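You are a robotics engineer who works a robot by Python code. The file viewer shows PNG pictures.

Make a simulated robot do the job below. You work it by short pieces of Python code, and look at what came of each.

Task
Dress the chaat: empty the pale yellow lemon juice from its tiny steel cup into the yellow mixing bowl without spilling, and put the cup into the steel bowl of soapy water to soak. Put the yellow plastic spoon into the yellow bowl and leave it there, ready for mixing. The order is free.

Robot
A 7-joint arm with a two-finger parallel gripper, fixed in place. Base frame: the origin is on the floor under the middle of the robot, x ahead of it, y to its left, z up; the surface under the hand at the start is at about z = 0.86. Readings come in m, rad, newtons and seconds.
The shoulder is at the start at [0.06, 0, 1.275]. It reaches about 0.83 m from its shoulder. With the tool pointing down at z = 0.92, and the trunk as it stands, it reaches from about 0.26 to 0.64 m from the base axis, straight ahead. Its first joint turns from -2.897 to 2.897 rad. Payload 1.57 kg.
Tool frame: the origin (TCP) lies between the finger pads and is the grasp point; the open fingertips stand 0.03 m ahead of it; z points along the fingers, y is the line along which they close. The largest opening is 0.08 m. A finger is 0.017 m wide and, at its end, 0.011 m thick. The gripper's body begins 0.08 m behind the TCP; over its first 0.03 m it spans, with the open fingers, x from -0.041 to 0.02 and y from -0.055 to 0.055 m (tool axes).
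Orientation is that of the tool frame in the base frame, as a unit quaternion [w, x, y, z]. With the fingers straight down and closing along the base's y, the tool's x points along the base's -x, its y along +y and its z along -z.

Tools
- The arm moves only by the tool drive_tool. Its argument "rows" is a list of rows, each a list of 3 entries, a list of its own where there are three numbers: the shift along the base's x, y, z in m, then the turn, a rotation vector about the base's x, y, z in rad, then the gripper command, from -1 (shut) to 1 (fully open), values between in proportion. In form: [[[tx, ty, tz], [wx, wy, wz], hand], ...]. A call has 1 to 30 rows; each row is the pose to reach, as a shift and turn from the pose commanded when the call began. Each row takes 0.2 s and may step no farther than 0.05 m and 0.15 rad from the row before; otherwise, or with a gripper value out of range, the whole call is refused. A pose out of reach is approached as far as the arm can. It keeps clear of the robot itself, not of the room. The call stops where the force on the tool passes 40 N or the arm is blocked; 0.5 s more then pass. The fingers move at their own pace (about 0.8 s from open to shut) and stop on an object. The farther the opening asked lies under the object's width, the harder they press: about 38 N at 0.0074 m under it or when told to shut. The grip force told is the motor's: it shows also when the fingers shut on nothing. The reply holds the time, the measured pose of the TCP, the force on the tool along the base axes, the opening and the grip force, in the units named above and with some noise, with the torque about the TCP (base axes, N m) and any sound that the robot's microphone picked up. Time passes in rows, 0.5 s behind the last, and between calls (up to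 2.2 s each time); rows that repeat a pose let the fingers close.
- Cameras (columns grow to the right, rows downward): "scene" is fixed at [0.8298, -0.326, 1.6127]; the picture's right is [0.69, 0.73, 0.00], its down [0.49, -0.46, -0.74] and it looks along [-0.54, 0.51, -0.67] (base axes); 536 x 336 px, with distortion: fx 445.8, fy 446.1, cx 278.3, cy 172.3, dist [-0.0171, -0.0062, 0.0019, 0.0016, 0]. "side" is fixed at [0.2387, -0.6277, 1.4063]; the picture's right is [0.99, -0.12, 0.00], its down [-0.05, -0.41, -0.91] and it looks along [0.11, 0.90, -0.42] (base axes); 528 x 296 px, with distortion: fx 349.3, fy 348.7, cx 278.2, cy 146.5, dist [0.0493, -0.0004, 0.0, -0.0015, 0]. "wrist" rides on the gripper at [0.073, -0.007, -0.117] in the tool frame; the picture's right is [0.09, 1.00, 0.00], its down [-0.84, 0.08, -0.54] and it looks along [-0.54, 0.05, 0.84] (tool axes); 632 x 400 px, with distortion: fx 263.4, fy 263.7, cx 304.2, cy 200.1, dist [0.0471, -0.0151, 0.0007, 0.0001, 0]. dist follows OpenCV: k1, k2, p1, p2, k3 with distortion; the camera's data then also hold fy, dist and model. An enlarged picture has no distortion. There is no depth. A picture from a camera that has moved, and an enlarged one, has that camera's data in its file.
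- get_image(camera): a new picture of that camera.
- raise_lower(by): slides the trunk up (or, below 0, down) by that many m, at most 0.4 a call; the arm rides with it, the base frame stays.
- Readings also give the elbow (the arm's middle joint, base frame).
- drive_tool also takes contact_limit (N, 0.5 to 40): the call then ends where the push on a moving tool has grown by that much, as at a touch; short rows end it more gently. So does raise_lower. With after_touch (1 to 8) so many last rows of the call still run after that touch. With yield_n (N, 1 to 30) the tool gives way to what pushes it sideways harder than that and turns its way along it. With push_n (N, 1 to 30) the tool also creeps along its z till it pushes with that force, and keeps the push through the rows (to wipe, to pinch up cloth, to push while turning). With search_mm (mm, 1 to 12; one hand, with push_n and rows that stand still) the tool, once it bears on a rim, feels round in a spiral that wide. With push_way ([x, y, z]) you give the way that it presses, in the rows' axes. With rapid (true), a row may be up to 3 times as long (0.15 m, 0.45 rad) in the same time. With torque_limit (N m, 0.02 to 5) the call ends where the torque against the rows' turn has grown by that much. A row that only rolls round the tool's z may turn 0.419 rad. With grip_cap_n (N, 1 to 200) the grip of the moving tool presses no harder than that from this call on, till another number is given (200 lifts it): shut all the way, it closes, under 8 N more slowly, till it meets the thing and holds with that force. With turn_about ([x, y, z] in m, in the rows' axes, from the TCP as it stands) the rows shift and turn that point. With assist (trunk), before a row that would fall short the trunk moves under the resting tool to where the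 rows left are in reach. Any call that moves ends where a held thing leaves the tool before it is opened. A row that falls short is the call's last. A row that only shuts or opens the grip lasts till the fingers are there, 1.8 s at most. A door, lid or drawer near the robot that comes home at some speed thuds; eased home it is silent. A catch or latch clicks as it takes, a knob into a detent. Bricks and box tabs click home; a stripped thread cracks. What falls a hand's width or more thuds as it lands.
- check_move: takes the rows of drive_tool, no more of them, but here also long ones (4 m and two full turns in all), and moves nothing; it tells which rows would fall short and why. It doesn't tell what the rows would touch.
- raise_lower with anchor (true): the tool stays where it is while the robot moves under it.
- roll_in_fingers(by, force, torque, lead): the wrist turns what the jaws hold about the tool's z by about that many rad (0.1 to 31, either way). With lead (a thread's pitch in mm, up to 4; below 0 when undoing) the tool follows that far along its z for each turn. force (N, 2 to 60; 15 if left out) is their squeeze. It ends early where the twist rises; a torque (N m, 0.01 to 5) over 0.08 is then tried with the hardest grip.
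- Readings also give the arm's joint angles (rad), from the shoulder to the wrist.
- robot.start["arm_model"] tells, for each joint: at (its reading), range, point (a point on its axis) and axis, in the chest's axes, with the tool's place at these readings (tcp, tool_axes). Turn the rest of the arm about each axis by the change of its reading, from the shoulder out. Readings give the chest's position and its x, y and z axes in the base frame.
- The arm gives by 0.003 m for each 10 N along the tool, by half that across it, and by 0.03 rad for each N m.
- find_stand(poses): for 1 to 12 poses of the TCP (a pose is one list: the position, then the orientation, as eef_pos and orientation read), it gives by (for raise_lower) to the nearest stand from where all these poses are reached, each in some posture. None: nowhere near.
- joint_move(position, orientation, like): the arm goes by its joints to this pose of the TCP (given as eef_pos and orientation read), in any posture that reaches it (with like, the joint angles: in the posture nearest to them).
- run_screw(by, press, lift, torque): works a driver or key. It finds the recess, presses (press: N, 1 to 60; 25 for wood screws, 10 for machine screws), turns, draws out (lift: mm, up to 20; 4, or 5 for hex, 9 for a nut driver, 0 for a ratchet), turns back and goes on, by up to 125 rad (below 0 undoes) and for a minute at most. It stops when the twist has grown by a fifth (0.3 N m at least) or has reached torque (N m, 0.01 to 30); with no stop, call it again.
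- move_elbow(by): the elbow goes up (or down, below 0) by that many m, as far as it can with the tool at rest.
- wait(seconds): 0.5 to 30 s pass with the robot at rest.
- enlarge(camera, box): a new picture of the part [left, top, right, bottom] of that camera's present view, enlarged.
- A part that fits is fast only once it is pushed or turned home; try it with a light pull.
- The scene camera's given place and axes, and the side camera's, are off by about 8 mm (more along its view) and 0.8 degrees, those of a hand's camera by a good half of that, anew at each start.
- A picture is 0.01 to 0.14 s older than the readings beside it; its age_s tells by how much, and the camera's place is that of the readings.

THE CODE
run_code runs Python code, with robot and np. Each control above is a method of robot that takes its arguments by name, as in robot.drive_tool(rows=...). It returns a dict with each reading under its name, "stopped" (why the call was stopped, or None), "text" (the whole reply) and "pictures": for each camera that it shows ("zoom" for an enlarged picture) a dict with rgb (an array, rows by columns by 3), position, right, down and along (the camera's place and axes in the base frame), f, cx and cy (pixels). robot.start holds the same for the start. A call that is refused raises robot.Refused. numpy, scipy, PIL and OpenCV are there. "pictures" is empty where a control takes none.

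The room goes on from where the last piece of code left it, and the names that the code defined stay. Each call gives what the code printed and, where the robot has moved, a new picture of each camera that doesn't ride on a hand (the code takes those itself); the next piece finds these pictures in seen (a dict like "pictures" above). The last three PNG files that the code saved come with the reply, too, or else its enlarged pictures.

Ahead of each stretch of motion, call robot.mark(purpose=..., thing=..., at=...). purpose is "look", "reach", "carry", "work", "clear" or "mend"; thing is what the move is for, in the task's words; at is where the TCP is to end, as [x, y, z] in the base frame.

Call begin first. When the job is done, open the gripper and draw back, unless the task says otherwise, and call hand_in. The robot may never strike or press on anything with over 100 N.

Request:
begin()

```text
The code runs in /workdir/runs/start0.
time: 0.0
eef_pos: [0.493, -0.0508, 1.2849]
orientation: [0.0, 0.0, 1.0, 0.0]
contact_force: [-0.3, 0.5, 0.3]
wrist_torque: [0.01, 0.01, 0.0]
grip_width: 0.0799
gripper_force: 0.0
joint angles: [-0.625, 1.871, 1.155, 1.417, -1.829, -2.011, -0.915]
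elbow: [0.3054, 0.1415, 1.3752]
trunk travel left (down, up): [-0.65, 0.34]
chest position: [0.0009, 0.0005, 1.2762]
chest axes: [[1.0, 0.0, 0.0], [0.0, 1.0, 0.0], [0.0, 0.0, 1.0]]
at 0 s; pictures: scene, side
```

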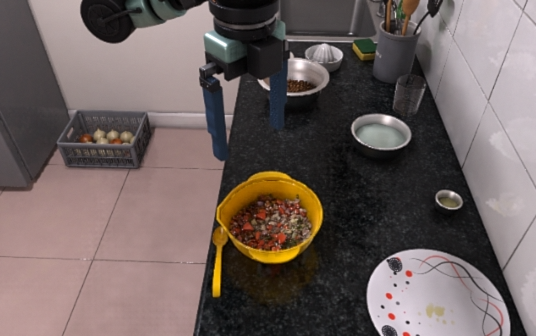

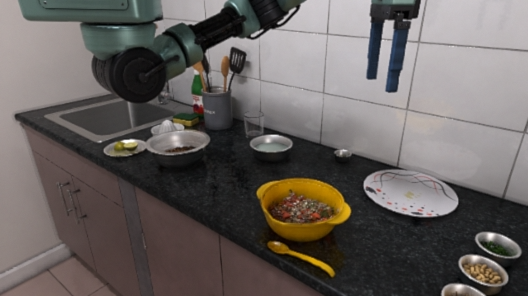

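```python
from PIL import Image
import json
print({k:(v if k!='pictures' else list(v)) for k,v in robot.start.items()})
for c,p in robot.start['pictures'].items():
    print(c,{k:v for k,v in p.items() if k!='rgb'})
def save(p,name,s=1):
    im=Image.fromarray(p['rgb'])
    if s!=1: im=im.resize((int(im.width*s),int(im.height*s)),Image.LANCZOS)
    im.save(name)
w=robot.get_image(camera='wrist')
print(w['text'])
W0=w['pictures']['wrist']
save(W0,'w0.png',2)
save(robot.start['pictures']['scene'],'sc0.png',2.5)
save(robot.start['pictures']['side'],'sd0.png',2.5)
print({k:v for k,v in W0.items() if k!='rgb'})
```

```text
{'stopped': None, 'text': 'time: 0.0\neef_pos: [0.493, -0.0508, 1.2849]\norientation: [0.0, 0.0, 1.0, 0.0]\ncontact_force: [-0.3, 0.5, 0.3]\nwrist_torque: [0.01, 0.01, 0.0]\ngrip_width: 0.0799\ngripper_force: 0.0\njoint angles: [-0.625, 1.871, 1.155, 1.417, -1.829, -2.011, -0.915]\nelbow: [0.3054, 0.1415, 1.3752]\ntrunk travel left (down, up): [-0.65, 0.34]\nchest position: [0.0009, 0.0005, 1.2762]\nchest axes: [[1.0, 0.0, 0.0], [0.0, 1.0, 0.0], [0.0, 0.0, 1.0]]', 'time': 0.0, 'eef_pos': [0.493, -0.0508, 1.2849], 'orientation': [0.0, 0.0, 1.0, 0.0], 'contact_force': [-0.3, 0.5, 0.3], 'wrist_torque': [0.01, 0.01, 0.0], 'grip_width': 0.0799, 'gripper_force': 0.0, 'joint angles': [-0.625, 1.871, 1.155, 1.417, -1.829, -2.011, -0.915], 'elbow': [0.3054, 0.1415, 1.3752], 'trunk travel left (down, up)': [-0.65, 0.34], 'chest position': [0.0009, 0.0005, 1.2762], 'chest axes': [[1.0, 0.0, 0.0], [0.0, 1.0, 0.0], [0.0, 0.0, 1.0]], 'pictures': ['scene', 'wrist', 'side'], 'arm_model': {'at': [-0.62448, 1.87012, 1.15593, 1.41651, -1.8298, -2.0101, -0.91438], 'range': [[-2.86234, 2.86234], [-1.15192, 2.16421], [-2.56563, 2.56563], [0.03491, 2.56563], [-2.86234, 2.86234],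 [-2.00713, 2.00713], [-3.00197, 3.00197]], 'point': [[0.06, 0.0, 0.09], [0.06, 0.0, 0.0], [0.1298, 0.0503, 0.0265], [0.3058, 0.1431, 0.1001], [0.38, 0.0947, 0.148], [0.4927, -0.0514, 0.2349], [0.4928, -0.0514, 0.1649]], 'axis': [[0.0, 0.0, -1.0], [0.5847, -0.8112, 0.0], [0.7752, 0.5587, 0.2949], [0.4546, -0.1691, -0.8745], [0.5526, -0.7165, 0.4258], [-0.7917, -0.6109, -0.0005], [0.0008, -0.0002, -1.0]], 'slides': [False, False, False, False, False, False, False], 'tcp': [0.4929, -0.0515, 0.0099], 'tool_axes': [[-1.0, -0.0008, -0.0008], [-0.0008, 1.0, -0.0002], [0.0008, -0.0002, -1.0]]}}
scene {'position': array([ 0.8298, -0.326 ,  1.6127]), 'right': array([0.6887, 0.7251, 0.    ]), 'down': array([ 0.4888, -0.4643, -0.7386]), 'along': array([-0.5355,  0.5086, -0.6742]), 'f': 445.8, 'cx': 278.3, 'cy': 172.3, 'fy': 446.1, 'dist': array([-0.0171, -0.0062,  0.0019,  0.0016,  0.    ]), 'model': 'radial', 'age_s': 0.029}
wrist {'position': array([ 0.419 , -0.0578,  1.4033]), 'right': array([-0.0921,  0.9958, -0.    ]), 'down': array([0.8369, 0.0773, 0.5419]), 'along': array([ 0.5395,  0.0498, -0.8405]), 'f': 263.4, 'cx': 304.2, 'cy': 200.1, 'fy': 263.7, 'dist': array([ 0.0471, -0.0151,  0.0007,  0.0001,  0.    ]), 'model': 'radial', 'age_s': 0.044}
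side {'position': array([ 0.2387, -0.6277,  1.4063]), 'right': array([ 0.9923, -0.1241,  0.    ]), 'down': array([-0.0519, -0.4149, -0.9084]), 'along': array([ 0.1127,  0.9014, -0.4181]), 'f': 349.3, 'cx': 278.2, 'cy': 146.5, 'fy': 348.7, 'dist': array([ 0.0493, -0.0004,  0.    , -0.0015,  0.    ]), 'model': 'radial', 'age_s': 0.018}
taken
{'position': array([ 0.419 , -0.0578,  1.4033]), 'right': array([-0.0921,  0.9958, -0.    ]), 'down': array([0.8369, 0.0773, 0.5419]), 'along': array([ 0.5395,  0.0498, -0.8405]), 'f': 263.4, 'cx': 304.2, 'cy': 200.1, 'fy': 263.7, 'dist': array([ 0.0471, -0.0151,  0.0007,  0.0001,  0.    ]), 'model': 'radial', 'age_s': 0.044}
at 0 s; pictures: w0.png, sc0.png, sd0.png
```

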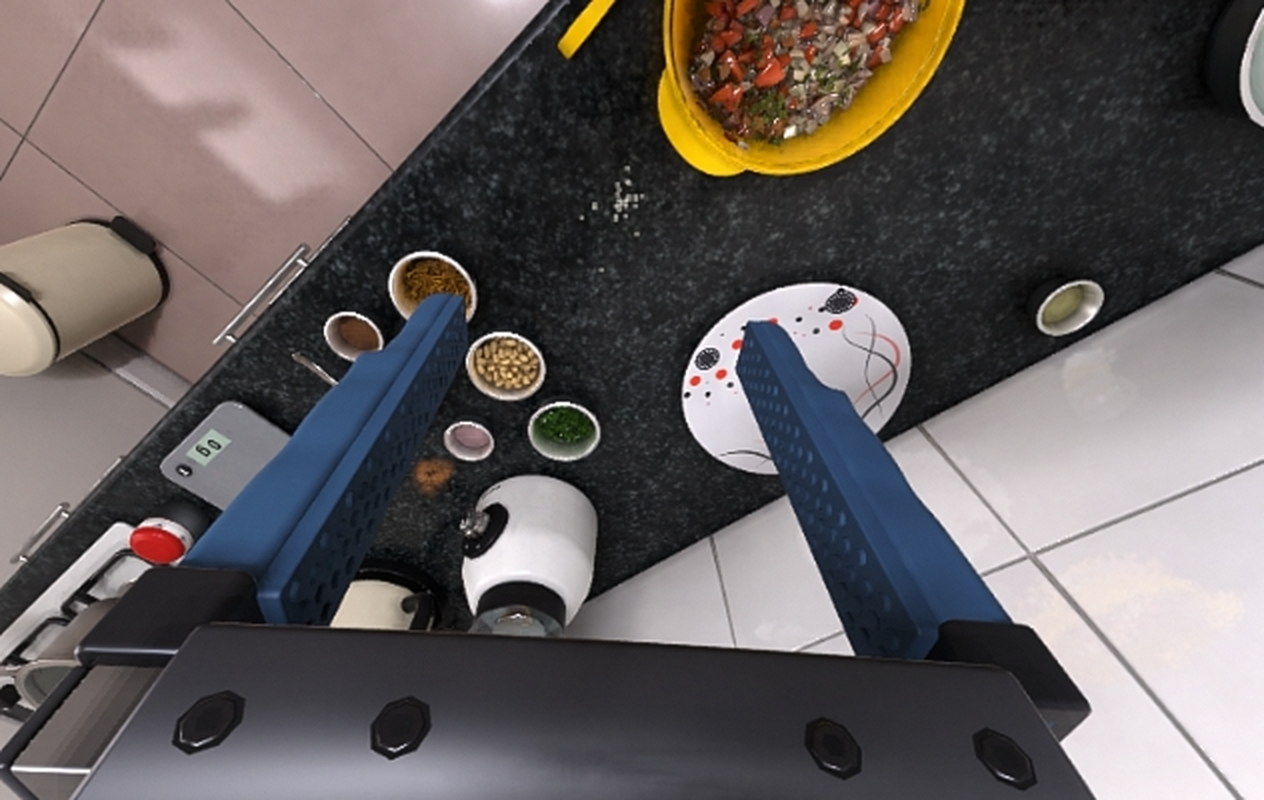

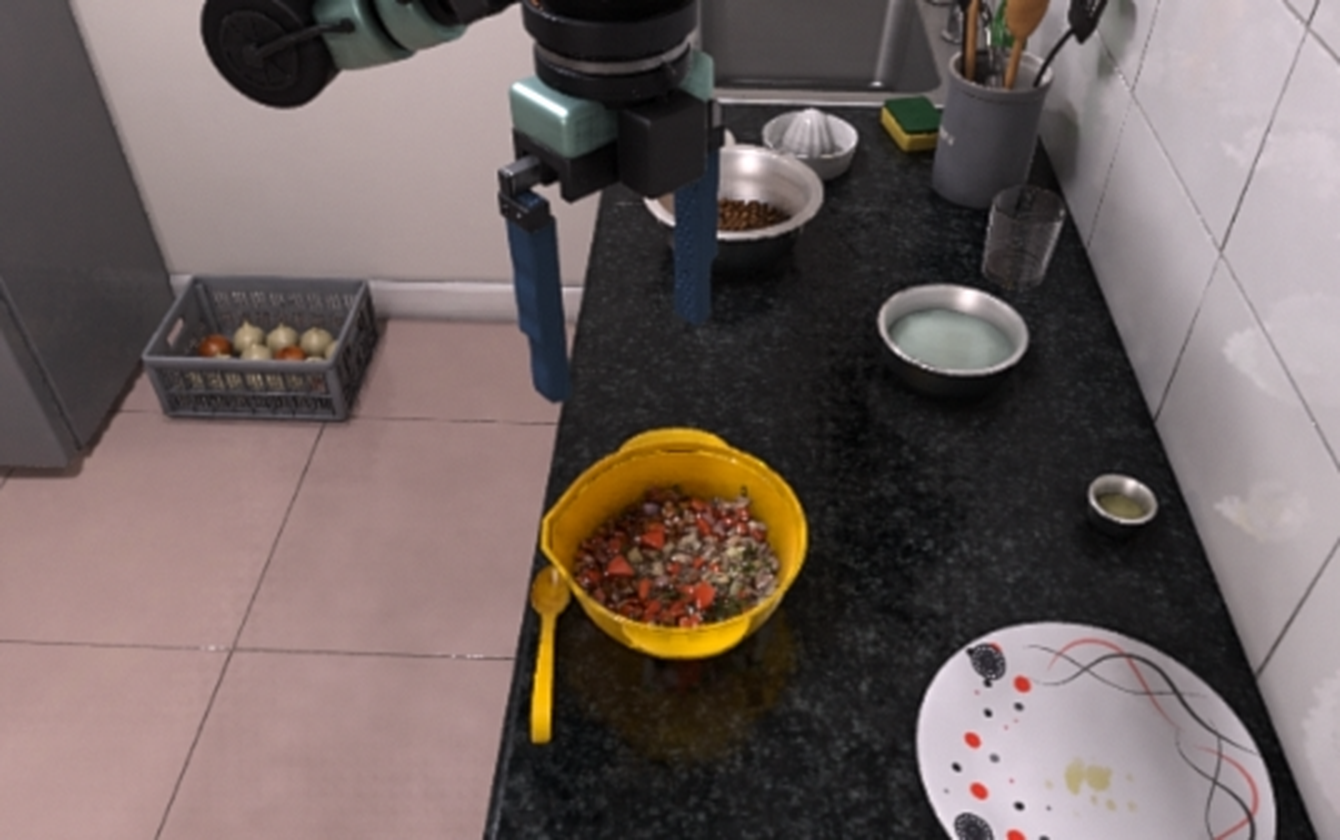

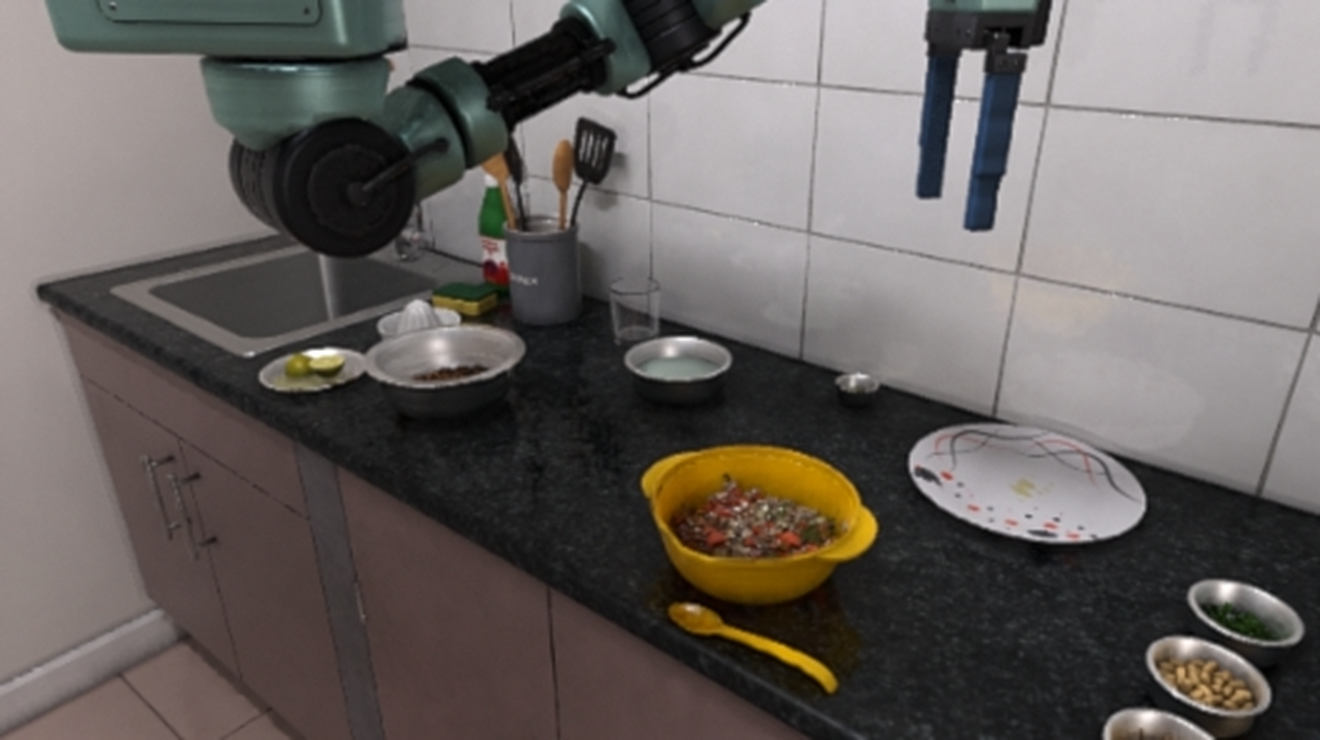

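```python
Z={}
def zoom(cam,box,name):
    r=robot.enlarge(camera=cam,box=box)
    p=r['pictures']['zoom']
    Z[name]=p
    save(p,name+'.png')
    print(name,p['rgb'].shape,{k:v for k,v in p.items() if k!='rgb'})
    return p
zoom('scene',[419,178,479,226],'cup_sc')
zoom('side',[318,136,368,176],'cup_sd')
zoom('wrist',[500,125,570,181],'cup_w')
```

```text
cup_sc (332, 536, 3) {'position': array([ 0.8298, -0.326 ,  1.6127]), 'right': array([0.6887, 0.7251, 0.    ]), 'down': array([ 0.4888, -0.4643, -0.7386]), 'along': array([-0.5355,  0.5086, -0.6742]), 'f': 3076.3, 'cx': -911.0, 'cy': -38.1, 'age_s': 0.029}
cup_sd (296, 528, 3) {'position': array([ 0.2387, -0.6277,  1.4063]), 'right': array([ 0.9923, -0.1241,  0.    ]), 'down': array([-0.0519, -0.4149, -0.9084]), 'along': array([ 0.1127,  0.9014, -0.4181]), 'f': 2583.6, 'cx': -214.8, 'cy': 77.7, 'age_s': 0.018}
cup_w (396, 632, 3) {'position': array([ 0.419 , -0.0578,  1.4033]), 'right': array([-0.0921,  0.9958, -0.    ]), 'down': array([0.8369, 0.0773, 0.5419]), 'along': array([ 0.5395,  0.0498, -0.8405]), 'f': 1902.0, 'cx': -1305.4, 'cy': 530.3, 'age_s': 0.044}
at 0 s; pictures: cup_sc.png, cup_sd.png, cup_w.png
```

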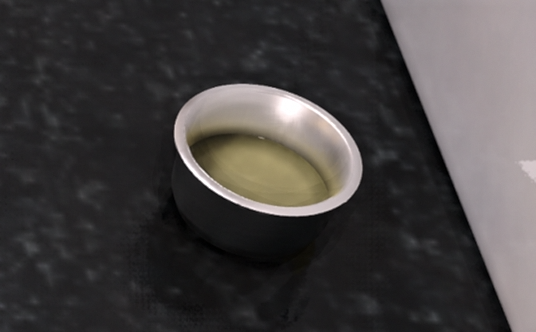

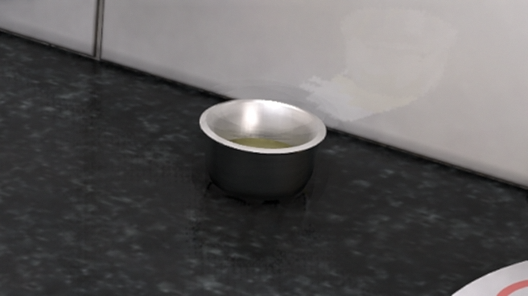

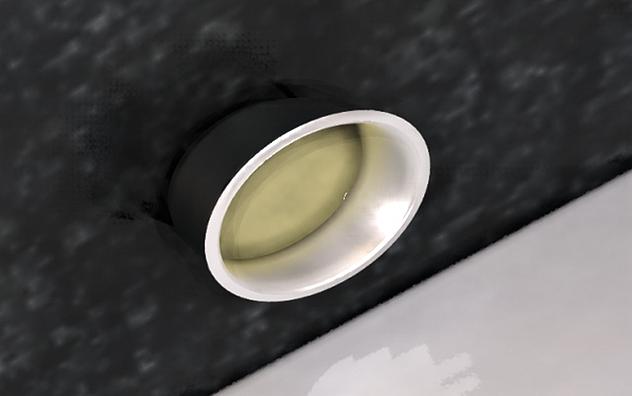

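```python
import cv2
from scipy.optimize import least_squares
from scipy.spatial.transform import Rotation as Rot
def K(p): return np.array([[p['f'],0,p['cx']],[0,p.get('fy',p['f']),p['cy']],[0,0,1.]])
def Rc(p): return np.array([p['right'],p['down'],p['along']])
def ray(p,u,v):
    d=p.get('dist',None)
    xy=cv2.undistortPoints(np.array([[[u,v]]],float),K(p),np.array(d,float) if d is not None else None)[0,0]
    r=Rc(p).T@np.array([xy[0],xy[1],1]); return np.array(p['position'],float),r/np.linalg.norm(r)
def proj(p,X):
    X=np.atleast_2d(X); c=(X-p['position'])@Rc(p).T
    d=p.get('dist',None)
    uv,_=cv2.projectPoints(c.astype(float),np.zeros(3),np.zeros(3),K(p),np.array(d,float) if d is not None else None)
    return uv[:,0]
def onz(p,u,v,z):
    o,r=ray(p,u,v); return o+r*(z-o[2])/r[2]
def tri(obs):
    A=np.zeros((3,3));b=np.zeros(3);rs=[]
    for p,u,v in obs:
        o,r=ray(p,u,v);M=np.eye(3)-np.outer(r,r);A+=M;b+=M@o;rs.append((o,M))
    X=np.linalg.solve(A,b)
    return X,[round(float(np.linalg.norm(M@(X-o))),4) for o,M in rs]
print(tri([(Z['cup_sc'],268,150),(Z['cup_sd'],263,126),(Z['cup_w'],317,206)]))
zoom('scene',[180,215,260,305],'sp_sc')
zoom('side',[258,232,344,284],'sp_sd')
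zoom('wrist',[260,0,340,50],'sp_w')
```

```text
(array([0.59269946, 0.42985891, 0.88700837]), [0.008, 0.0088, 0.0027])
sp_sc (332, 536, 3) {'position': array([ 0.8298, -0.326 ,  1.6127]), 'right': array([0.6887, 0.7251, 0.    ]), 'down': array([ 0.4888, -0.4643, -0.7386]), 'along': array([-0.5355,  0.5086, -0.6742]), 'f': 1640.9, 'cx': 483.1, 'cy': -157.1, 'age_s': 0.029}
sp_sd (296, 528, 3) {'position': array([ 0.2387, -0.6277,  1.4063]), 'right': array([ 0.9923, -0.1241,  0.    ]), 'down': array([-0.0519, -0.4149, -0.9084]), 'along': array([ 0.1127,  0.9014, -0.4181]), 'f': 2009.9, 'cx': 132.9, 'cy': -490.8, 'age_s': 0.018}
sp_w (396, 632, 3) {'position': array([ 0.419 , -0.0578,  1.4033]), 'right': array([-0.0921,  0.9958, -0.    ]), 'down': array([0.8369, 0.0773, 0.5419]), 'along': array([ 0.5395,  0.0498, -0.8405]), 'f': 2108.5, 'cx': 348.9, 'cy': 1574.6, 'age_s': 0.044}
at 0 s; pictures: sp_sc.png, sp_sd.png, sp_w.png
```

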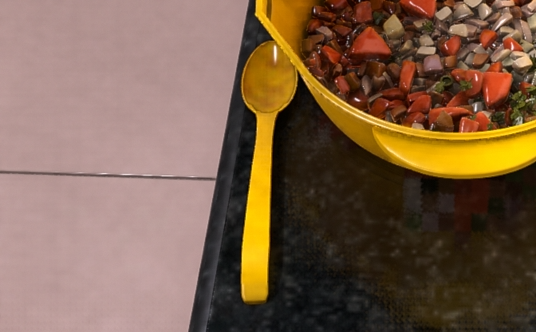

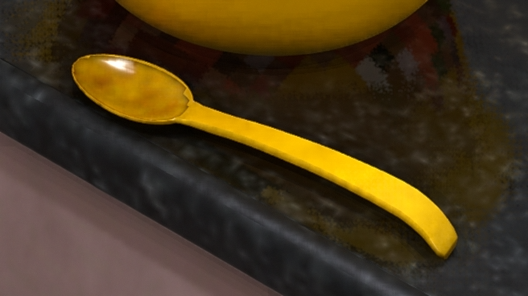

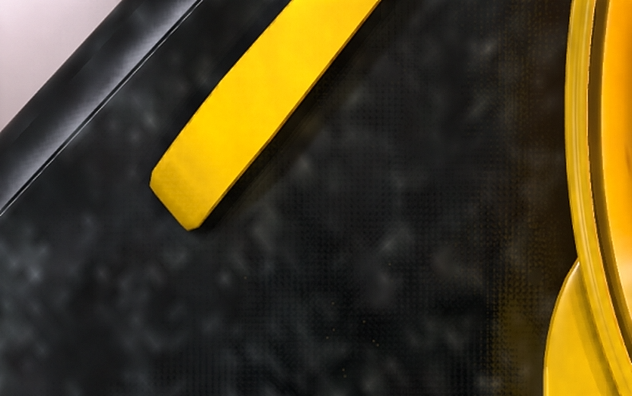

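```python
zoom('scene',[195,165,345,270],'yb_sc')
zoom('side',[245,170,365,248],'yb_sd')
zoom('wrist',[315,0,500,110],'yb_w')
```

```text
yb_sc (332, 536, 3) {'position': array([ 0.8298, -0.326 ,  1.6127]), 'right': array([0.6887, 0.7251, 0.    ]), 'down': array([ 0.4888, -0.4643, -0.7386]), 'along': array([-0.5355,  0.5086, -0.6742]), 'f': 1408.9, 'cx': 294.5, 'cy': 22.9, 'age_s': 0.029}
yb_sd (296, 528, 3) {'position': array([ 0.2387, -0.6277,  1.4063]), 'right': array([ 0.9923, -0.1241,  0.    ]), 'down': array([-0.0519, -0.4149, -0.9084]), 'along': array([ 0.1127,  0.9014, -0.4181]), 'f': 1331.4, 'cx': 162.0, 'cy': -89.8, 'age_s': 0.018}
yb_w (396, 632, 3) {'position': array([ 0.419 , -0.0578,  1.4033]), 'right': array([-0.0921,  0.9958, -0.    ]), 'down': array([0.8369, 0.0773, 0.5419]), 'along': array([ 0.5395,  0.0498, -0.8405]), 'f': 921.4, 'cx': -37.1, 'cy': 694.7, 'age_s': 0.044}
at 0 s; pictures: yb_sc.png, yb_sd.png, yb_w.png
```

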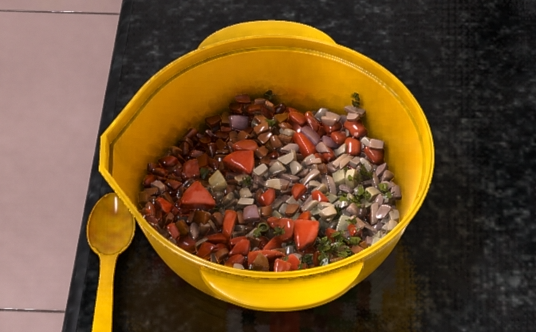

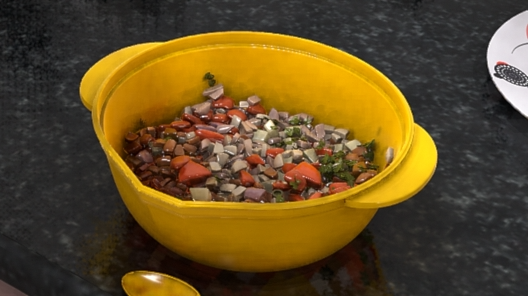

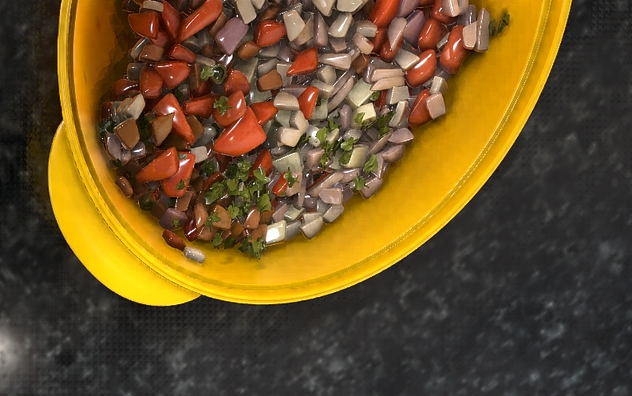

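```python
zoom('scene',[340,105,425,165],'sb_sc')
zoom('side',[238,126,306,168],'sb_sd')
```

```text
sb_sc (332, 536, 3) {'position': array([ 0.8298, -0.326 ,  1.6127]), 'right': array([0.6887, 0.7251, 0.    ]), 'down': array([ 0.4888, -0.4643, -0.7386]), 'along': array([-0.5355,  0.5086, -0.6742]), 'f': 2456.7, 'cx': -306.7, 'cy': 371.9, 'age_s': 0.029}
sb_sd (296, 528, 3) {'position': array([ 0.2387, -0.6277,  1.4063]), 'right': array([ 0.9923, -0.1241,  0.    ]), 'down': array([-0.0519, -0.4149, -0.9084]), 'along': array([ 0.1127,  0.9014, -0.4181]), 'f': 2457.5, 'cx': 307.3, 'cy': 144.5, 'age_s': 0.018}
at 0 s; pictures: sb_sc.png, sb_sd.png
```

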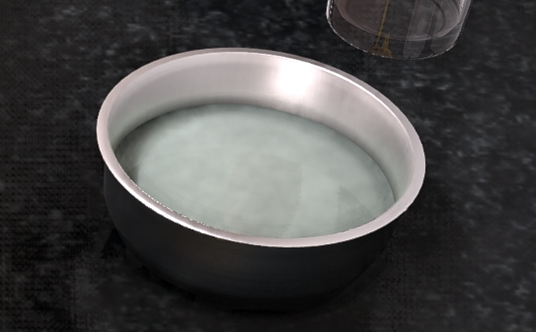

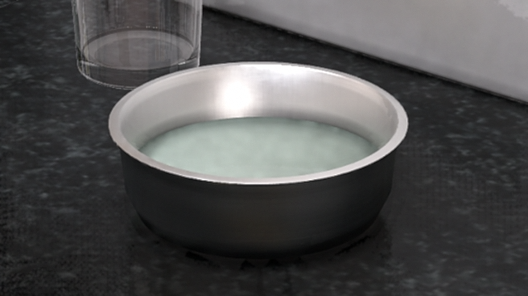

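```python
zoom('scene',[195,105,305,170],'f_sc')
zoom('side',[350,55,420,100],'f_sd')
zoom('wrist',[180,120,440,230],'f_w')
```

```text
f_sc (332, 536, 3) {'position': array([ 0.8298, -0.326 ,  1.6127]), 'right': array([0.6887, 0.7251, 0.    ]), 'down': array([ 0.4888, -0.4643, -0.7386]), 'along': array([-0.5355,  0.5086, -0.6742]), 'f': 2167.4, 'cx': 406.0, 'cy': 335.3, 'age_s': 0.029}
f_sd (296, 528, 3) {'position': array([ 0.2387, -0.6277,  1.4063]), 'right': array([ 0.9923, -0.1241,  0.    ]), 'down': array([-0.0519, -0.4149, -0.9084]), 'along': array([ 0.1127,  0.9014, -0.4181]), 'f': 2300.2, 'cx': -435.5, 'cy': 600.4, 'age_s': 0.018}
f_w (396, 632, 3) {'position': array([ 0.419 , -0.0578,  1.4033]), 'right': array([-0.0921,  0.9958, -0.    ]), 'down': array([0.8369, 0.0773, 0.5419]), 'along': array([ 0.5395,  0.0498, -0.8405]), 'f': 647.0, 'cx': 302.1, 'cy': 259.1, 'age_s': 0.044}
at 0 s; pictures: f_sc.png, f_sd.png, f_w.png
```

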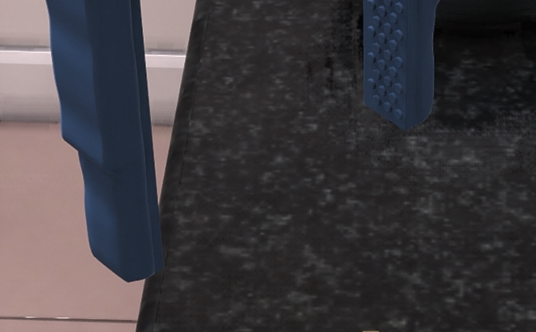

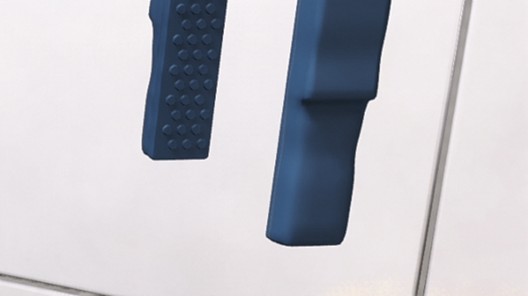

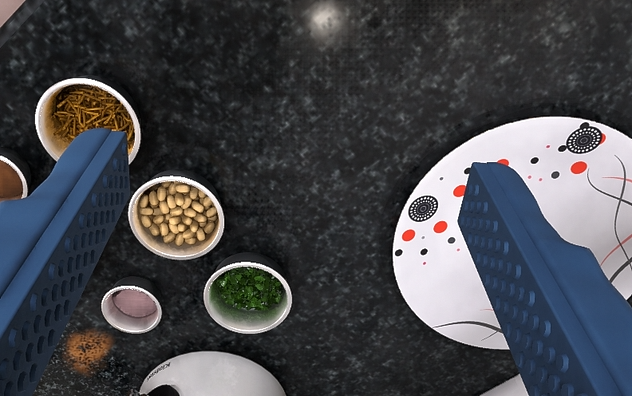

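```python
zoom('scene',[360,240,515,336],'p_sc')
zoom('side',[358,162,465,222],'p_sd')
zoom('wrist',[325,135,485,240],'p_w')
```

```text
p_sc (332, 536, 3) {'position': array([ 0.8298, -0.326 ,  1.6127]), 'right': array([0.6887, 0.7251, 0.    ]), 'down': array([ 0.4888, -0.4643, -0.7386]), 'along': array([-0.5355,  0.5086, -0.6742]), 'f': 1532.1, 'cx': -280.8, 'cy': -232.4, 'age_s': 0.029}
p_sd (296, 528, 3) {'position': array([ 0.2387, -0.6277,  1.4063]), 'right': array([ 0.9923, -0.1241,  0.    ]), 'down': array([-0.0519, -0.4149, -0.9084]), 'along': array([ 0.1127,  0.9014, -0.4181]), 'f': 1725.9, 'cx': -388.9, 'cy': -76.1, 'age_s': 0.018}
p_w (396, 632, 3) {'position': array([ 0.419 , -0.0578,  1.4033]), 'right': array([-0.0921,  0.9958, -0.    ]), 'down': array([0.8369, 0.0773, 0.5419]), 'along': array([ 0.5395,  0.0498, -0.8405]), 'f': 996.4, 'cx': -59.2, 'cy': 245.1, 'age_s': 0.044}
at 0 s; pictures: p_sc.png, p_sd.png, p_w.png
```

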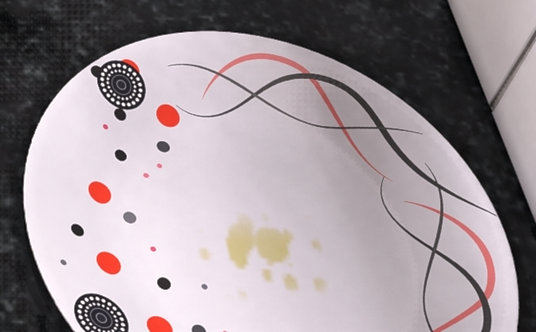

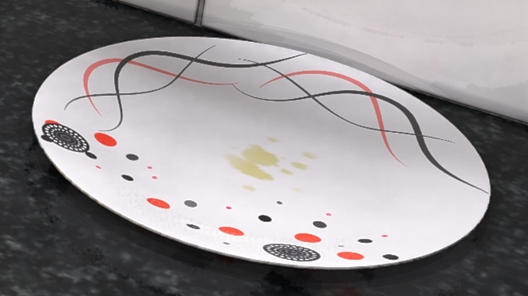

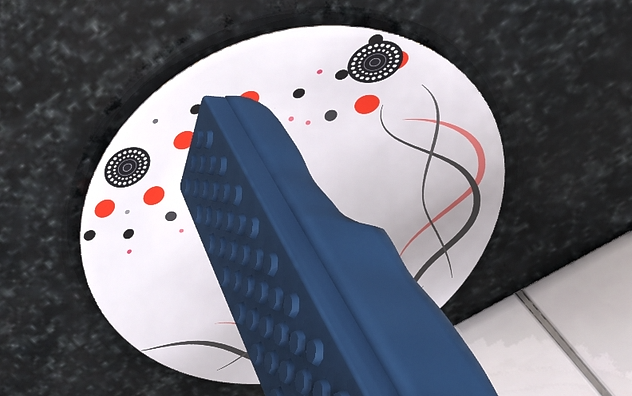

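```python
def camof(n): return {'sc':'scene','sd':'side','w':'wrist'}[n.split('_')[-1]]
PTS={
'fl1':[('p_sc',121,85),('p_sd',65,137),('p_w',375,62)],
'r1':[('p_sc',168,115.5),('p_sd',105,139),('p_w',367,104)],
'fl2':[('p_sc',101,315),('p_sd',291,252),('p_w',127,167)],
'b1':[('p_sc',120.5,155),('p_sd',127,178),('p_w',299,93)],
'cr':[('p_sc',256,95),('p_sd',118,93),('p_w',432,153)],
'r3':[('p_sd',350,256),('p_w',105,208)],
'grout':[('p_sc',491,108),('p_sd',199,26),('p_w',516,292)],
'spend':[('sp_sc',254,301),('sp_sd',450,249),('sp_w',170,207)],
'sptip':[('sp_sc',273,41),('sp_sd',75,62)],
'spneck':[('sp_sc',266.5,114),('sp_sd',190,110)],
'bh1':[('yb_sc',362,262),('yb_sd',413,123),('yb_w',203,296)],
}
KN=[('f_sc',383.5,116.5,[0.493,-0.0108,1.2549]),('f_sd',180.5,158.5,[0.493,-0.0108,1.2549]),
('f_sc',111,267.5,[0.493,-0.1018,1.2549]),('f_sd',313,244,[0.493,-0.1018,1.2549]),
('f_w',465,191,[0.493,-0.0108,1.2549]),('f_w',127.5,160,[0.493,-0.0908,1.2549])]
for n,u,v,X in KN: print(n,(u,v),proj(Z[n],X)[0].round(1))
def rimpts(name,thr,seed,chan=None):
    im=Z[name]['rgb'].astype(float)
    g=im.mean(2)
    m=(g>thr).astype(np.uint8)
    m=cv2.morphologyEx(m,cv2.MORPH_CLOSE,np.ones((3,3),np.uint8))
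    n,l=cv2.connectedComponents(m)
    mm=(l==l[seed[1],seed[0]]).astype(np.uint8)
    c=max(cv2.findContours(mm,cv2.RETR_EXTERNAL,cv2.CHAIN_APPROX_NONE)[0],key=len)[:,0]
    return c
for n,seed in [('cup_sc',(290,110)),('cup_sd',(252,115)),('cup_w',(390,215)),('sb_sc',(290,80)),('sb_sd',(235,95))]:
    c=rimpts(n,100,seed); e=cv2.fitEllipse(c); print(n,len(c),np.round(e[0],1),np.round(e[1],1),round(e[2],1),c.min(0),c.max(0))
```

```text
f_sc (383.5, 116.5) [393.3 161.3]
f_sd (180.5, 158.5) [188.4 133.2]
f_sc (111, 267.5) [125.2 317.3]
f_sd (313, 244) [324.8 219. ]
f_w (465, 191) [457.  201.5]
f_w (127.5, 160) [144.6 175.6]
cup_sc 456 [267.7 149.6] [122.5 193.8] 108.6 [174  84] [361 216]
cup_sd 1181 [361.5  73.5] [172.3 495. ] 97.0 [98  0] [527 183]
cup_w 578 [316.9 205.4] [155.6 250.4] 55.6 [205 110] [429 301]
sb_sc 767 [260.4 147.2] [193.8 331.6] 99.4 [96 48] [425 247]
sb_sd 2068 [288.3  81.1] [187.2 443.9] 84.3 [73  0] [527 184]
at 0 s; pictures: none, as the robot has not moved
```

```python
def ellpts(c,n=16):
    (x,y),(a,b),t=cv2.fitEllipse(c.astype(np.float32)); t=np.radians(t)
    s=np.linspace(0,2*np.pi,n,endpoint=False)
    return np.c_[x+a/2*np.cos(s)*np.cos(t)-b/2*np.sin(s)*np.sin(t), y+a/2*np.cos(s)*np.sin(t)+b/2*np.sin(s)*np.cos(t)]
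RIM={'cup':[('cup_sc',ellpts(rimpts('cup_sc',100,(290,110)))),('cup_w',ellpts(rimpts('cup_w',100,(390,215)))),
            ('cup_sd',np.array([(199.5,121),(207,109),(228,101),(255,99),(290,105),(316,116),(326.5,131),(318,144),(296,151),(270,153),(235,148),(210,135)]))],
     'sb':[('sb_sc',ellpts(rimpts('sb_sc',100,(290,80)))),
           ('sb_sd',np.array([(108,124),(120,99),(160,76),(210,64),(260,61),(320,67),(375,85),(408,120),(392,150),(340,173),(260,184),(190,177),(135,158)]))],
     'yb':[('yb_sc',np.array([(435,160),(424,115),(390,72),(340,45),(270,37),(200,48),(160,72),(420,210),(392,243),(330,268),(270,276),(200,265)])),
           ('yb_sd',np.array([(92,118),(105,80),(160,44),(240,31),(320,43),(385,76),(413,120),(400,162),(345,197),(280,208)])),
           ('yb_w',np.array([(571,0),(545,80),(500,163),(440,231),(380,273),(320,297),(260,304),(203,296),(130,247),(80,170),(62,100),(59,30)]))]}
cams=['scene','side','wrist']
def adj(p,d):
    q=dict(p); R=Rot.from_rotvec(d[3:]).as_matrix()
    q['position']=np.array(p['position'])+d[:3]
    for k in('right','down','along'): q[k]=R@np.array(p[k])
    return q
names=list(PTS); rn=list(RIM)
x0=np.r_[np.zeros(18),np.concatenate([tri([(Z[n],u,v) for n,u,v in PTS[k]])[0] for k in names]),
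         [0.593,0.43,0.887,0.03],[0.36,0.47,0.91,0.07],[0.42,0.05,0.95,0.1]]
def res(x):
    D={c:x[6*i:6*i+6] for i,c in enumerate(cams)}
    r=[]
    for c in cams:
        s=0.6 if c=='wrist' else 1
        r+=list(D[c][:3]/(0.006*s))+list(D[c][3:]/(0.009*s))
    P={n:adj(Z[n],D[camof(n)]) for n in Z if n.split('_')[-1] in('sc','sd','w')}
    for i,k in enumerate(names):
        X=x[18+3*i:21+3*i]
        for n,u,v in PTS[k]:
            s=4 if k in('spend','sptip','spneck','bh1','grout') else 1.2
            r+=list((proj(P[n],X)[0]-[u,v])/s)
    for n,u,v,X in KN: r+=list((proj(P[n],X)[0]-[u,v])/5)
    o=18+3*len(names)
    for i,k in enumerate(rn):
        c=x[o+4*i:o+4*i+4]
        for n,pts in RIM[k]:
            for u,v in pts:
                X=onz(P[n],u,v,c[2]); r.append((np.hypot(*(X[:2]-c[:2]))-c[3])/(0.001 if k=='cup' else 0.002))
    return np.array(r)
sol=least_squares(res,x0,x_scale=0.01,loss='soft_l1')
x=sol.x
D={c:x[6*i:6*i+6] for i,c in enumerate(cams)}
for c in cams: print(c,(D[c][:3]*1000).round(1),np.degrees(D[c][3:]).round(2))
for i,k in enumerate(names): print(k,x[18+3*i:21+3*i].round(4))
o=18+3*len(names)
for i,k in enumerate(rn): print(k,x[o+4*i:o+4*i+4].round(4))
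print(sol.cost,np.abs(sol.fun).max(), sol.fun[18:90].round(1))
P={n:adj(Z[n],D[camof(n)]) for n in Z}
```

```text
scene [ 1.3 -0.4 -6. ] [-0.02 -0.85  0.16]
side [ 1.  -2.1  3.5] [ 0.11 -0.54  0.12]
wrist [ 6.5  1.6 -5.9] [-0.03  0.09 -0.09]
fl1 [0.617  0.2038 0.875 ]
r1 [0.6456 0.2116 0.8671]
fl2 [0.6941 0.0788 0.8762]
b1 [0.6425 0.1706 0.8665]
cr [0.6726 0.2594 0.8691]
r3 [0.7228 0.0706 0.8768]
grout [0.7698 0.3553 0.8621]
spend [ 0.4266 -0.0947  0.862 ]
sptip [0.3003 0.0163 0.8671]
spneck [ 0.3419 -0.0205  0.8702]
bh1 [0.4906 0.0613 0.9347]
cup [0.5994 0.4255 0.8891 0.0292]
sb [0.3571 0.4925 0.9086 0.0752]
yb [0.3896 0.082  0.9379 0.1022]
10.24734291157662 1.795503375502494 [ 0.2 -0.7  0.3  0.4 -0.1 -0.1  0.  -0.3  0.2  0.2 -0.   0.  -0.2  0.7
 -0.1 -0.5  0.3 -0.2  0.2 -0.1  0.1 -0.  -0.2 -0.2 -0.  -0.6 -0.   0.7
 -0.1  0.4  0.1 -0.   0.1 -0.1 -0.1  0.4 -0.  -0.4  0.2 -0.1  0.2  0.1
 -0.2 -0.1 -0.1 -0.  -0.   0.2 -0.1 -0.1 -0.   0.2 -0.1 -0.1  0.6 -0.2
  0.   0.  -0.4 -0.3 -0.2 -0.  -0.1 -0.3  0.   0.3  0.1  0.2 -0.6 -0.2
  1.   0.5]
at 0 s; pictures: none, as the robot has not moved
```

```python
SC=adj(robot.start['pictures']['scene'],D['scene']); SD=adj(robot.start['pictures']['side'],D['side']); WW=adj(W0,D['wrist'])
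print('wall',[onz(P['cup_sc'],u,v,0.862).round(4) for u,v in[(381,0),(511,331)]],[onz(P['cup_w'],u,v,0.862).round(4) for u,v in[(215,395),(631,170)]],[onz(P['cup_sd'],u,v,0.862).round(4) for u,v in[(0,30),(527,188)]])
print('edge',[onz(P['sp_sc'],u,v,0.861).round(4) for u,v in[(249,0),(189,331)]])
print('spout',onz(P['yb_sc'],100,168,0.938).round(4),onz(P['yb_sc'],101,135,0.938).round(4))
print('ear',[onz(P['yb_sc'],u,v,0.934).round(4) for u,v in[(200,268),(215,296),(275,311),(330,299),(362,270)]])
print('ear2',[onz(P['yb_sc'],u,v,0.934).round(4) for u,v in[(198,48),(225,27),(270,20),(310,26),(337,44)]])
# spoon profile
tip=np.array([0.3003,0.0163]);end=np.array([0.4266,-0.0947]);a=(end-tip)/np.linalg.norm(end-tip);nrm=np.array([-a[1],a[0]])
print(a,np.linalg.norm(end-tip),np.degrees(np.arctan2(a[1],a[0])))
def onplane(p,u,v,off):
    o,r=ray(p,u,v);t=(off-(o[:2]-tip)@nrm)/(r[:2]@nrm);X=o+t*r;return round((X[:2]-tip)@a,4),round(X[2],4)
print('far top edge',[onplane(P['sp_sd'],u,v,0.006) for u,v in[(200,104),(260,123),(320,145),(380,170),(420,192),(445,217),(457,238)]])
print('near bot edge',[onplane(P['sp_sd'],u,v,-0.006) for u,v in[(190,126),(250,147),(310,172),(360,196),(400,219),(425,240),(443,258)]])
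for v,u1,u2 in[(130,256,274),(180,250,271),(230,243,269),(270,241,268)]:
    A=onz(P['sp_sc'],u1,v,0.875);B=onz(P['sp_sc'],u2,v,0.875);print(v,((A+B)/2).round(4),np.linalg.norm(A-B).round(4),(((A+B)/2)[:2]-tip)@np.c_[a,nrm])
print('head w',np.linalg.norm(onz(P['sp_sc'],241,85,0.868)-onz(P['sp_sc'],297,80,0.868)))
print('food',tri([(P['yb_sc'],306,232),(P['yb_sd'],305,174),(P['yb_w'],240,135)]))
print('food',tri([(P['yb_sc'],198,195),(P['yb_sd'],194,171)]))
print('food',tri([(P['yb_sc'],355,99),(P['yb_sd'],209,78),(P['yb_w'],498,22)]))
print('food',tri([(P['yb_sc'],251,212),(P['yb_sd'],255,194),(P['yb_w'],231,36)]))
# orthophotos
def ortho(p,z,x0,x1,y0,y1,s=0.0005):
    ys=np.arange(y1,y0,-s);xs=np.arange(x1,x0,-s)
    XX,YY=np.meshgrid(xs,ys,indexing='ij')
    uv=proj(p,np.c_[XX.ravel(),YY.ravel(),np.full(XX.size,z)]).reshape(*XX.shape,2).astype(np.float32)
    return cv2.remap(p['rgb'],uv[...,0],uv[...,1],cv2.INTER_CUBIC)
ims=[np.hstack([ortho(P[n],z,0.28,0.50,-0.03,0.19,0.0006) for n in('yb_sc','yb_sd','yb_w')]) for z in(0.895,0.905)]
Image.fromarray(np.vstack(ims)).save('o.png')
Image.fromarray(ortho(SC,0.87,0.0,0.9,-0.3,0.9,0.001)).save('o2.png')
```

```text
wall [array([0.5795, 0.5476, 0.862 ]), array([0.6859, 0.4397, 0.862 ])] [array([0.6726, 0.4543, 0.862 ]), array([0.5884, 0.5381, 0.862 ])] [array([0.5124, 0.6096, 0.862 ]), array([0.7224, 0.4012, 0.862 ])]
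edge [array([0.2605, 0.0286, 0.861 ]), array([ 0.4169, -0.1289,  0.861 ])]
spout [ 0.3289 -0.0102  0.938 ] [0.3072 0.0073 0.938 ]
ear [array([ 0.4278, -0.0129,  0.934 ]), array([ 0.449 , -0.0196,  0.934 ]), array([ 0.4803, -0.0013,  0.934 ]), array([0.4959, 0.0277, 0.934 ]), array([0.4939, 0.056 , 0.934 ])]
ear2 [array([0.2851, 0.1074, 0.934 ]), array([0.2819, 0.1349, 0.934 ]), array([0.2979, 0.1628, 0.934 ]), array([0.3214, 0.1791, 0.934 ]), array([0.3471, 0.1802, 0.934 ])]
[ 0.75113809 -0.66014511] 0.16814484827076917 -41.31094093469894
far top edge [(np.float64(0.0564), np.float64(0.8691)), (np.float64(0.0837), np.float64(0.8734)), (np.float64(0.11), np.float64(0.8761)), (np.float64(0.1355), np.float64(0.8773)), (np.float64(0.1522), np.float64(0.8756)), (np.float64(0.1628), np.float64(0.8694)), (np.float64(0.1682), np.float64(0.8624))]
near bot edge [(np.float64(0.0595), np.float64(0.8683)), (np.float64(0.0866), np.float64(0.8718)), (np.float64(0.1127), np.float64(0.8734)), (np.float64(0.1339), np.float64(0.8731)), (np.float64(0.1505), np.float64(0.8712)), (np.float64(0.1609), np.float64(0.867)), (np.float64(0.1685), np.float64(0.8626))]
130 [ 0.3529 -0.0296  0.875 ] 0.0099 [0.069788   0.00028043]
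180 [ 0.3774 -0.0516  0.875 ] 0.0112 [ 0.1027905 -0.0001048]
230 [ 0.4007 -0.0726  0.875 ] 0.0135 [ 0.13407338 -0.00046985]
270 [ 0.4192 -0.0877  0.875 ] 0.0138 [0.15798164 0.00032075]
head w 0.03173923669682287
food (array([0.42616219, 0.07525178, 0.89047819]), [0.0006, 0.0005, 0.0008])
food (array([0.35491925, 0.04724325, 0.90665124]), [0.012, 0.012])
food (array([0.37607611, 0.16963512, 0.9091765 ]), [0.0003, 0.0002, 0.0005])
food (array([0.38941114, 0.06143807, 0.88847261]), [0.0007, 0.0006, 0.0001])
at 0 s; pictures: o.png, o2.png
```

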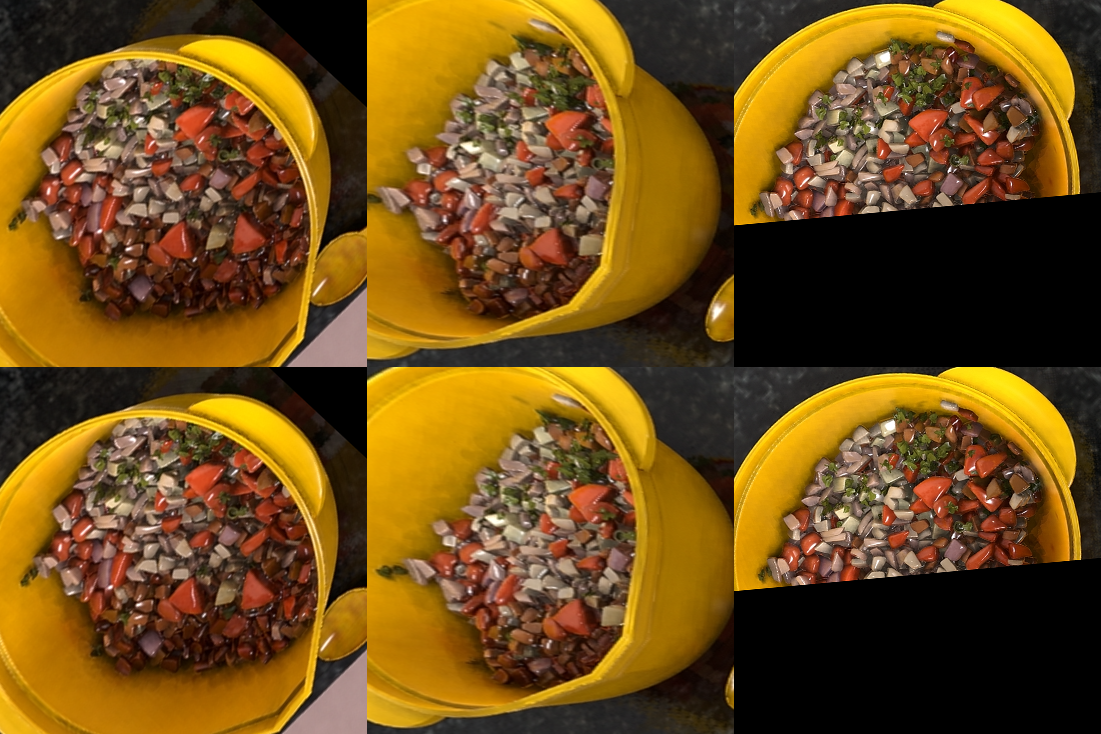

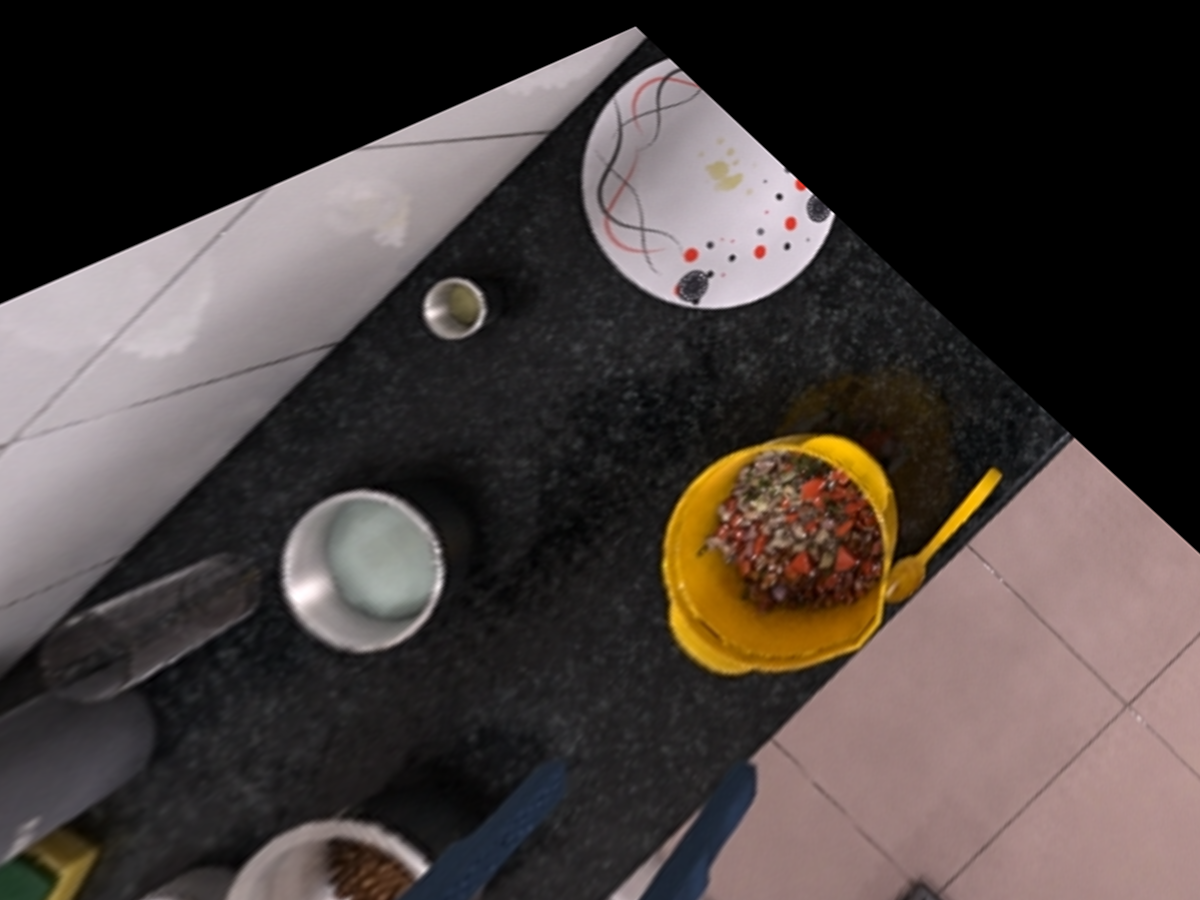

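```python
from scipy.interpolate import PchipInterpolator, CubicSpline
def Ryt(yaw,t):
    y=np.radians(yaw);t=np.radians(t);u=np.array([np.cos(y),np.sin(y),0])
    z=u*np.sin(t)+np.array([0,0,-np.cos(t)]);yy=np.array([-u[1],u[0],0]);return np.c_[np.cross(yy,z),yy,z]
def quat(R): q=Rot.from_matrix(R).as_quat();return [float(q[3]),float(q[0]),float(q[1]),float(q[2])]
def Rq(q): return Rot.from_quat([q[1],q[2],q[3],q[0]]).as_matrix()
# state = x,y,z,yaw,tilt,hand
CMD=np.array([0.493,-0.0508,1.2849,0,0,1.0])
def rows_of(S,base=None):
    b=CMD if base is None else base
    R0=Ryt(b[3],b[4])
    return [[[float(v) for v in (s[:3]-b[:3])],[float(v) for v in Rot.from_matrix(Ryt(s[3],s[4])@R0.T).as_rotvec()],float(np.clip(s[5],-1,1))] for s in np.array(S,float)]
def hand(w): return w/0.04-1
a3=np.r_[a,0];n3=np.r_[nrm,0];YA=-41.3
H=np.r_[tip+a*0.105,0.8735]
Tsp=H-Ryt(YA,-20)[:,2]*(0.03-0.007)
print(Tsp)
CUP=np.array([0.5994,0.4255,0.889]);YB=np.array([0.3896,0.082,0.938]);SB=np.array([0.3571,0.4925,0.9086])
def cupTCP(C,yaw,t): return C-0.01*Ryt(yaw,t)[:,2]
def pourTCP(L,yaw,th,t0=45):
    y=np.radians(yaw);u=np.array([np.cos(y),np.sin(y),0]);r=np.radians(th)
    C=L-0.029*(u*np.cos(r)-np.array([0,0,np.sin(r)]));return cupTCP(C,yaw,t0-th)
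L=np.r_[YB[:2]+nrm*0.025,0.955]
for psi in(80,100,115,130):
    S=[np.r_[Tsp+[0,0,0.08],YA,-20,0],np.r_[Tsp,YA,-20,0],np.r_[Tsp+[-0.02,-0.03,0.1],YA,-10,0],[0.42,0.02,0.95,YA,0,0],[0.42,0.02,1.05,YA,0,0],
       [0.5,0.3,1.0,20,35,0],np.r_[cupTCP(CUP,42,45),42,45,0],np.r_[cupTCP(CUP,42,45)+[-0.03,-0.03,0.1],42,45,0],np.r_[pourTCP(L+[0,0,0.02],psi,0),psi,45,0]]
    S+=[np.r_[pourTCP(L,psi,th),psi,45-th,0] for th in(30,60,90,105,120)]
    S+=[np.r_[pourTCP(L+[0,0,0.03],psi,60),psi,-15,0],[0.36,0.45,0.98,80,45,0],[0.357,0.49,0.9,80,45,0]]
    r=robot.check_move(rows=rows_of(S));print(psi,r['text'])
```

```text
[ 0.38507929 -0.05820712  0.89511293]
80 every row is in reach
100 every row is in reach
115 would fall short: row 9 (row 9: joint 6, 7 at its end (1 is at the shoulder); short by 0.006 m and 0.017 rad; another posture of the arm reaches the last pose; with assist the robot looks for a place from which the rows are in reach)
130 would fall short: row 9, 10 (row 9: joint 6, 7 at its end (1 is at the shoulder); short by 0.021 m and 0.087 rad; another posture of the arm reaches the last pose; with assist the robot looks for a place from which the rows are in reach)
at 0 s; pictures: scene, side
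```

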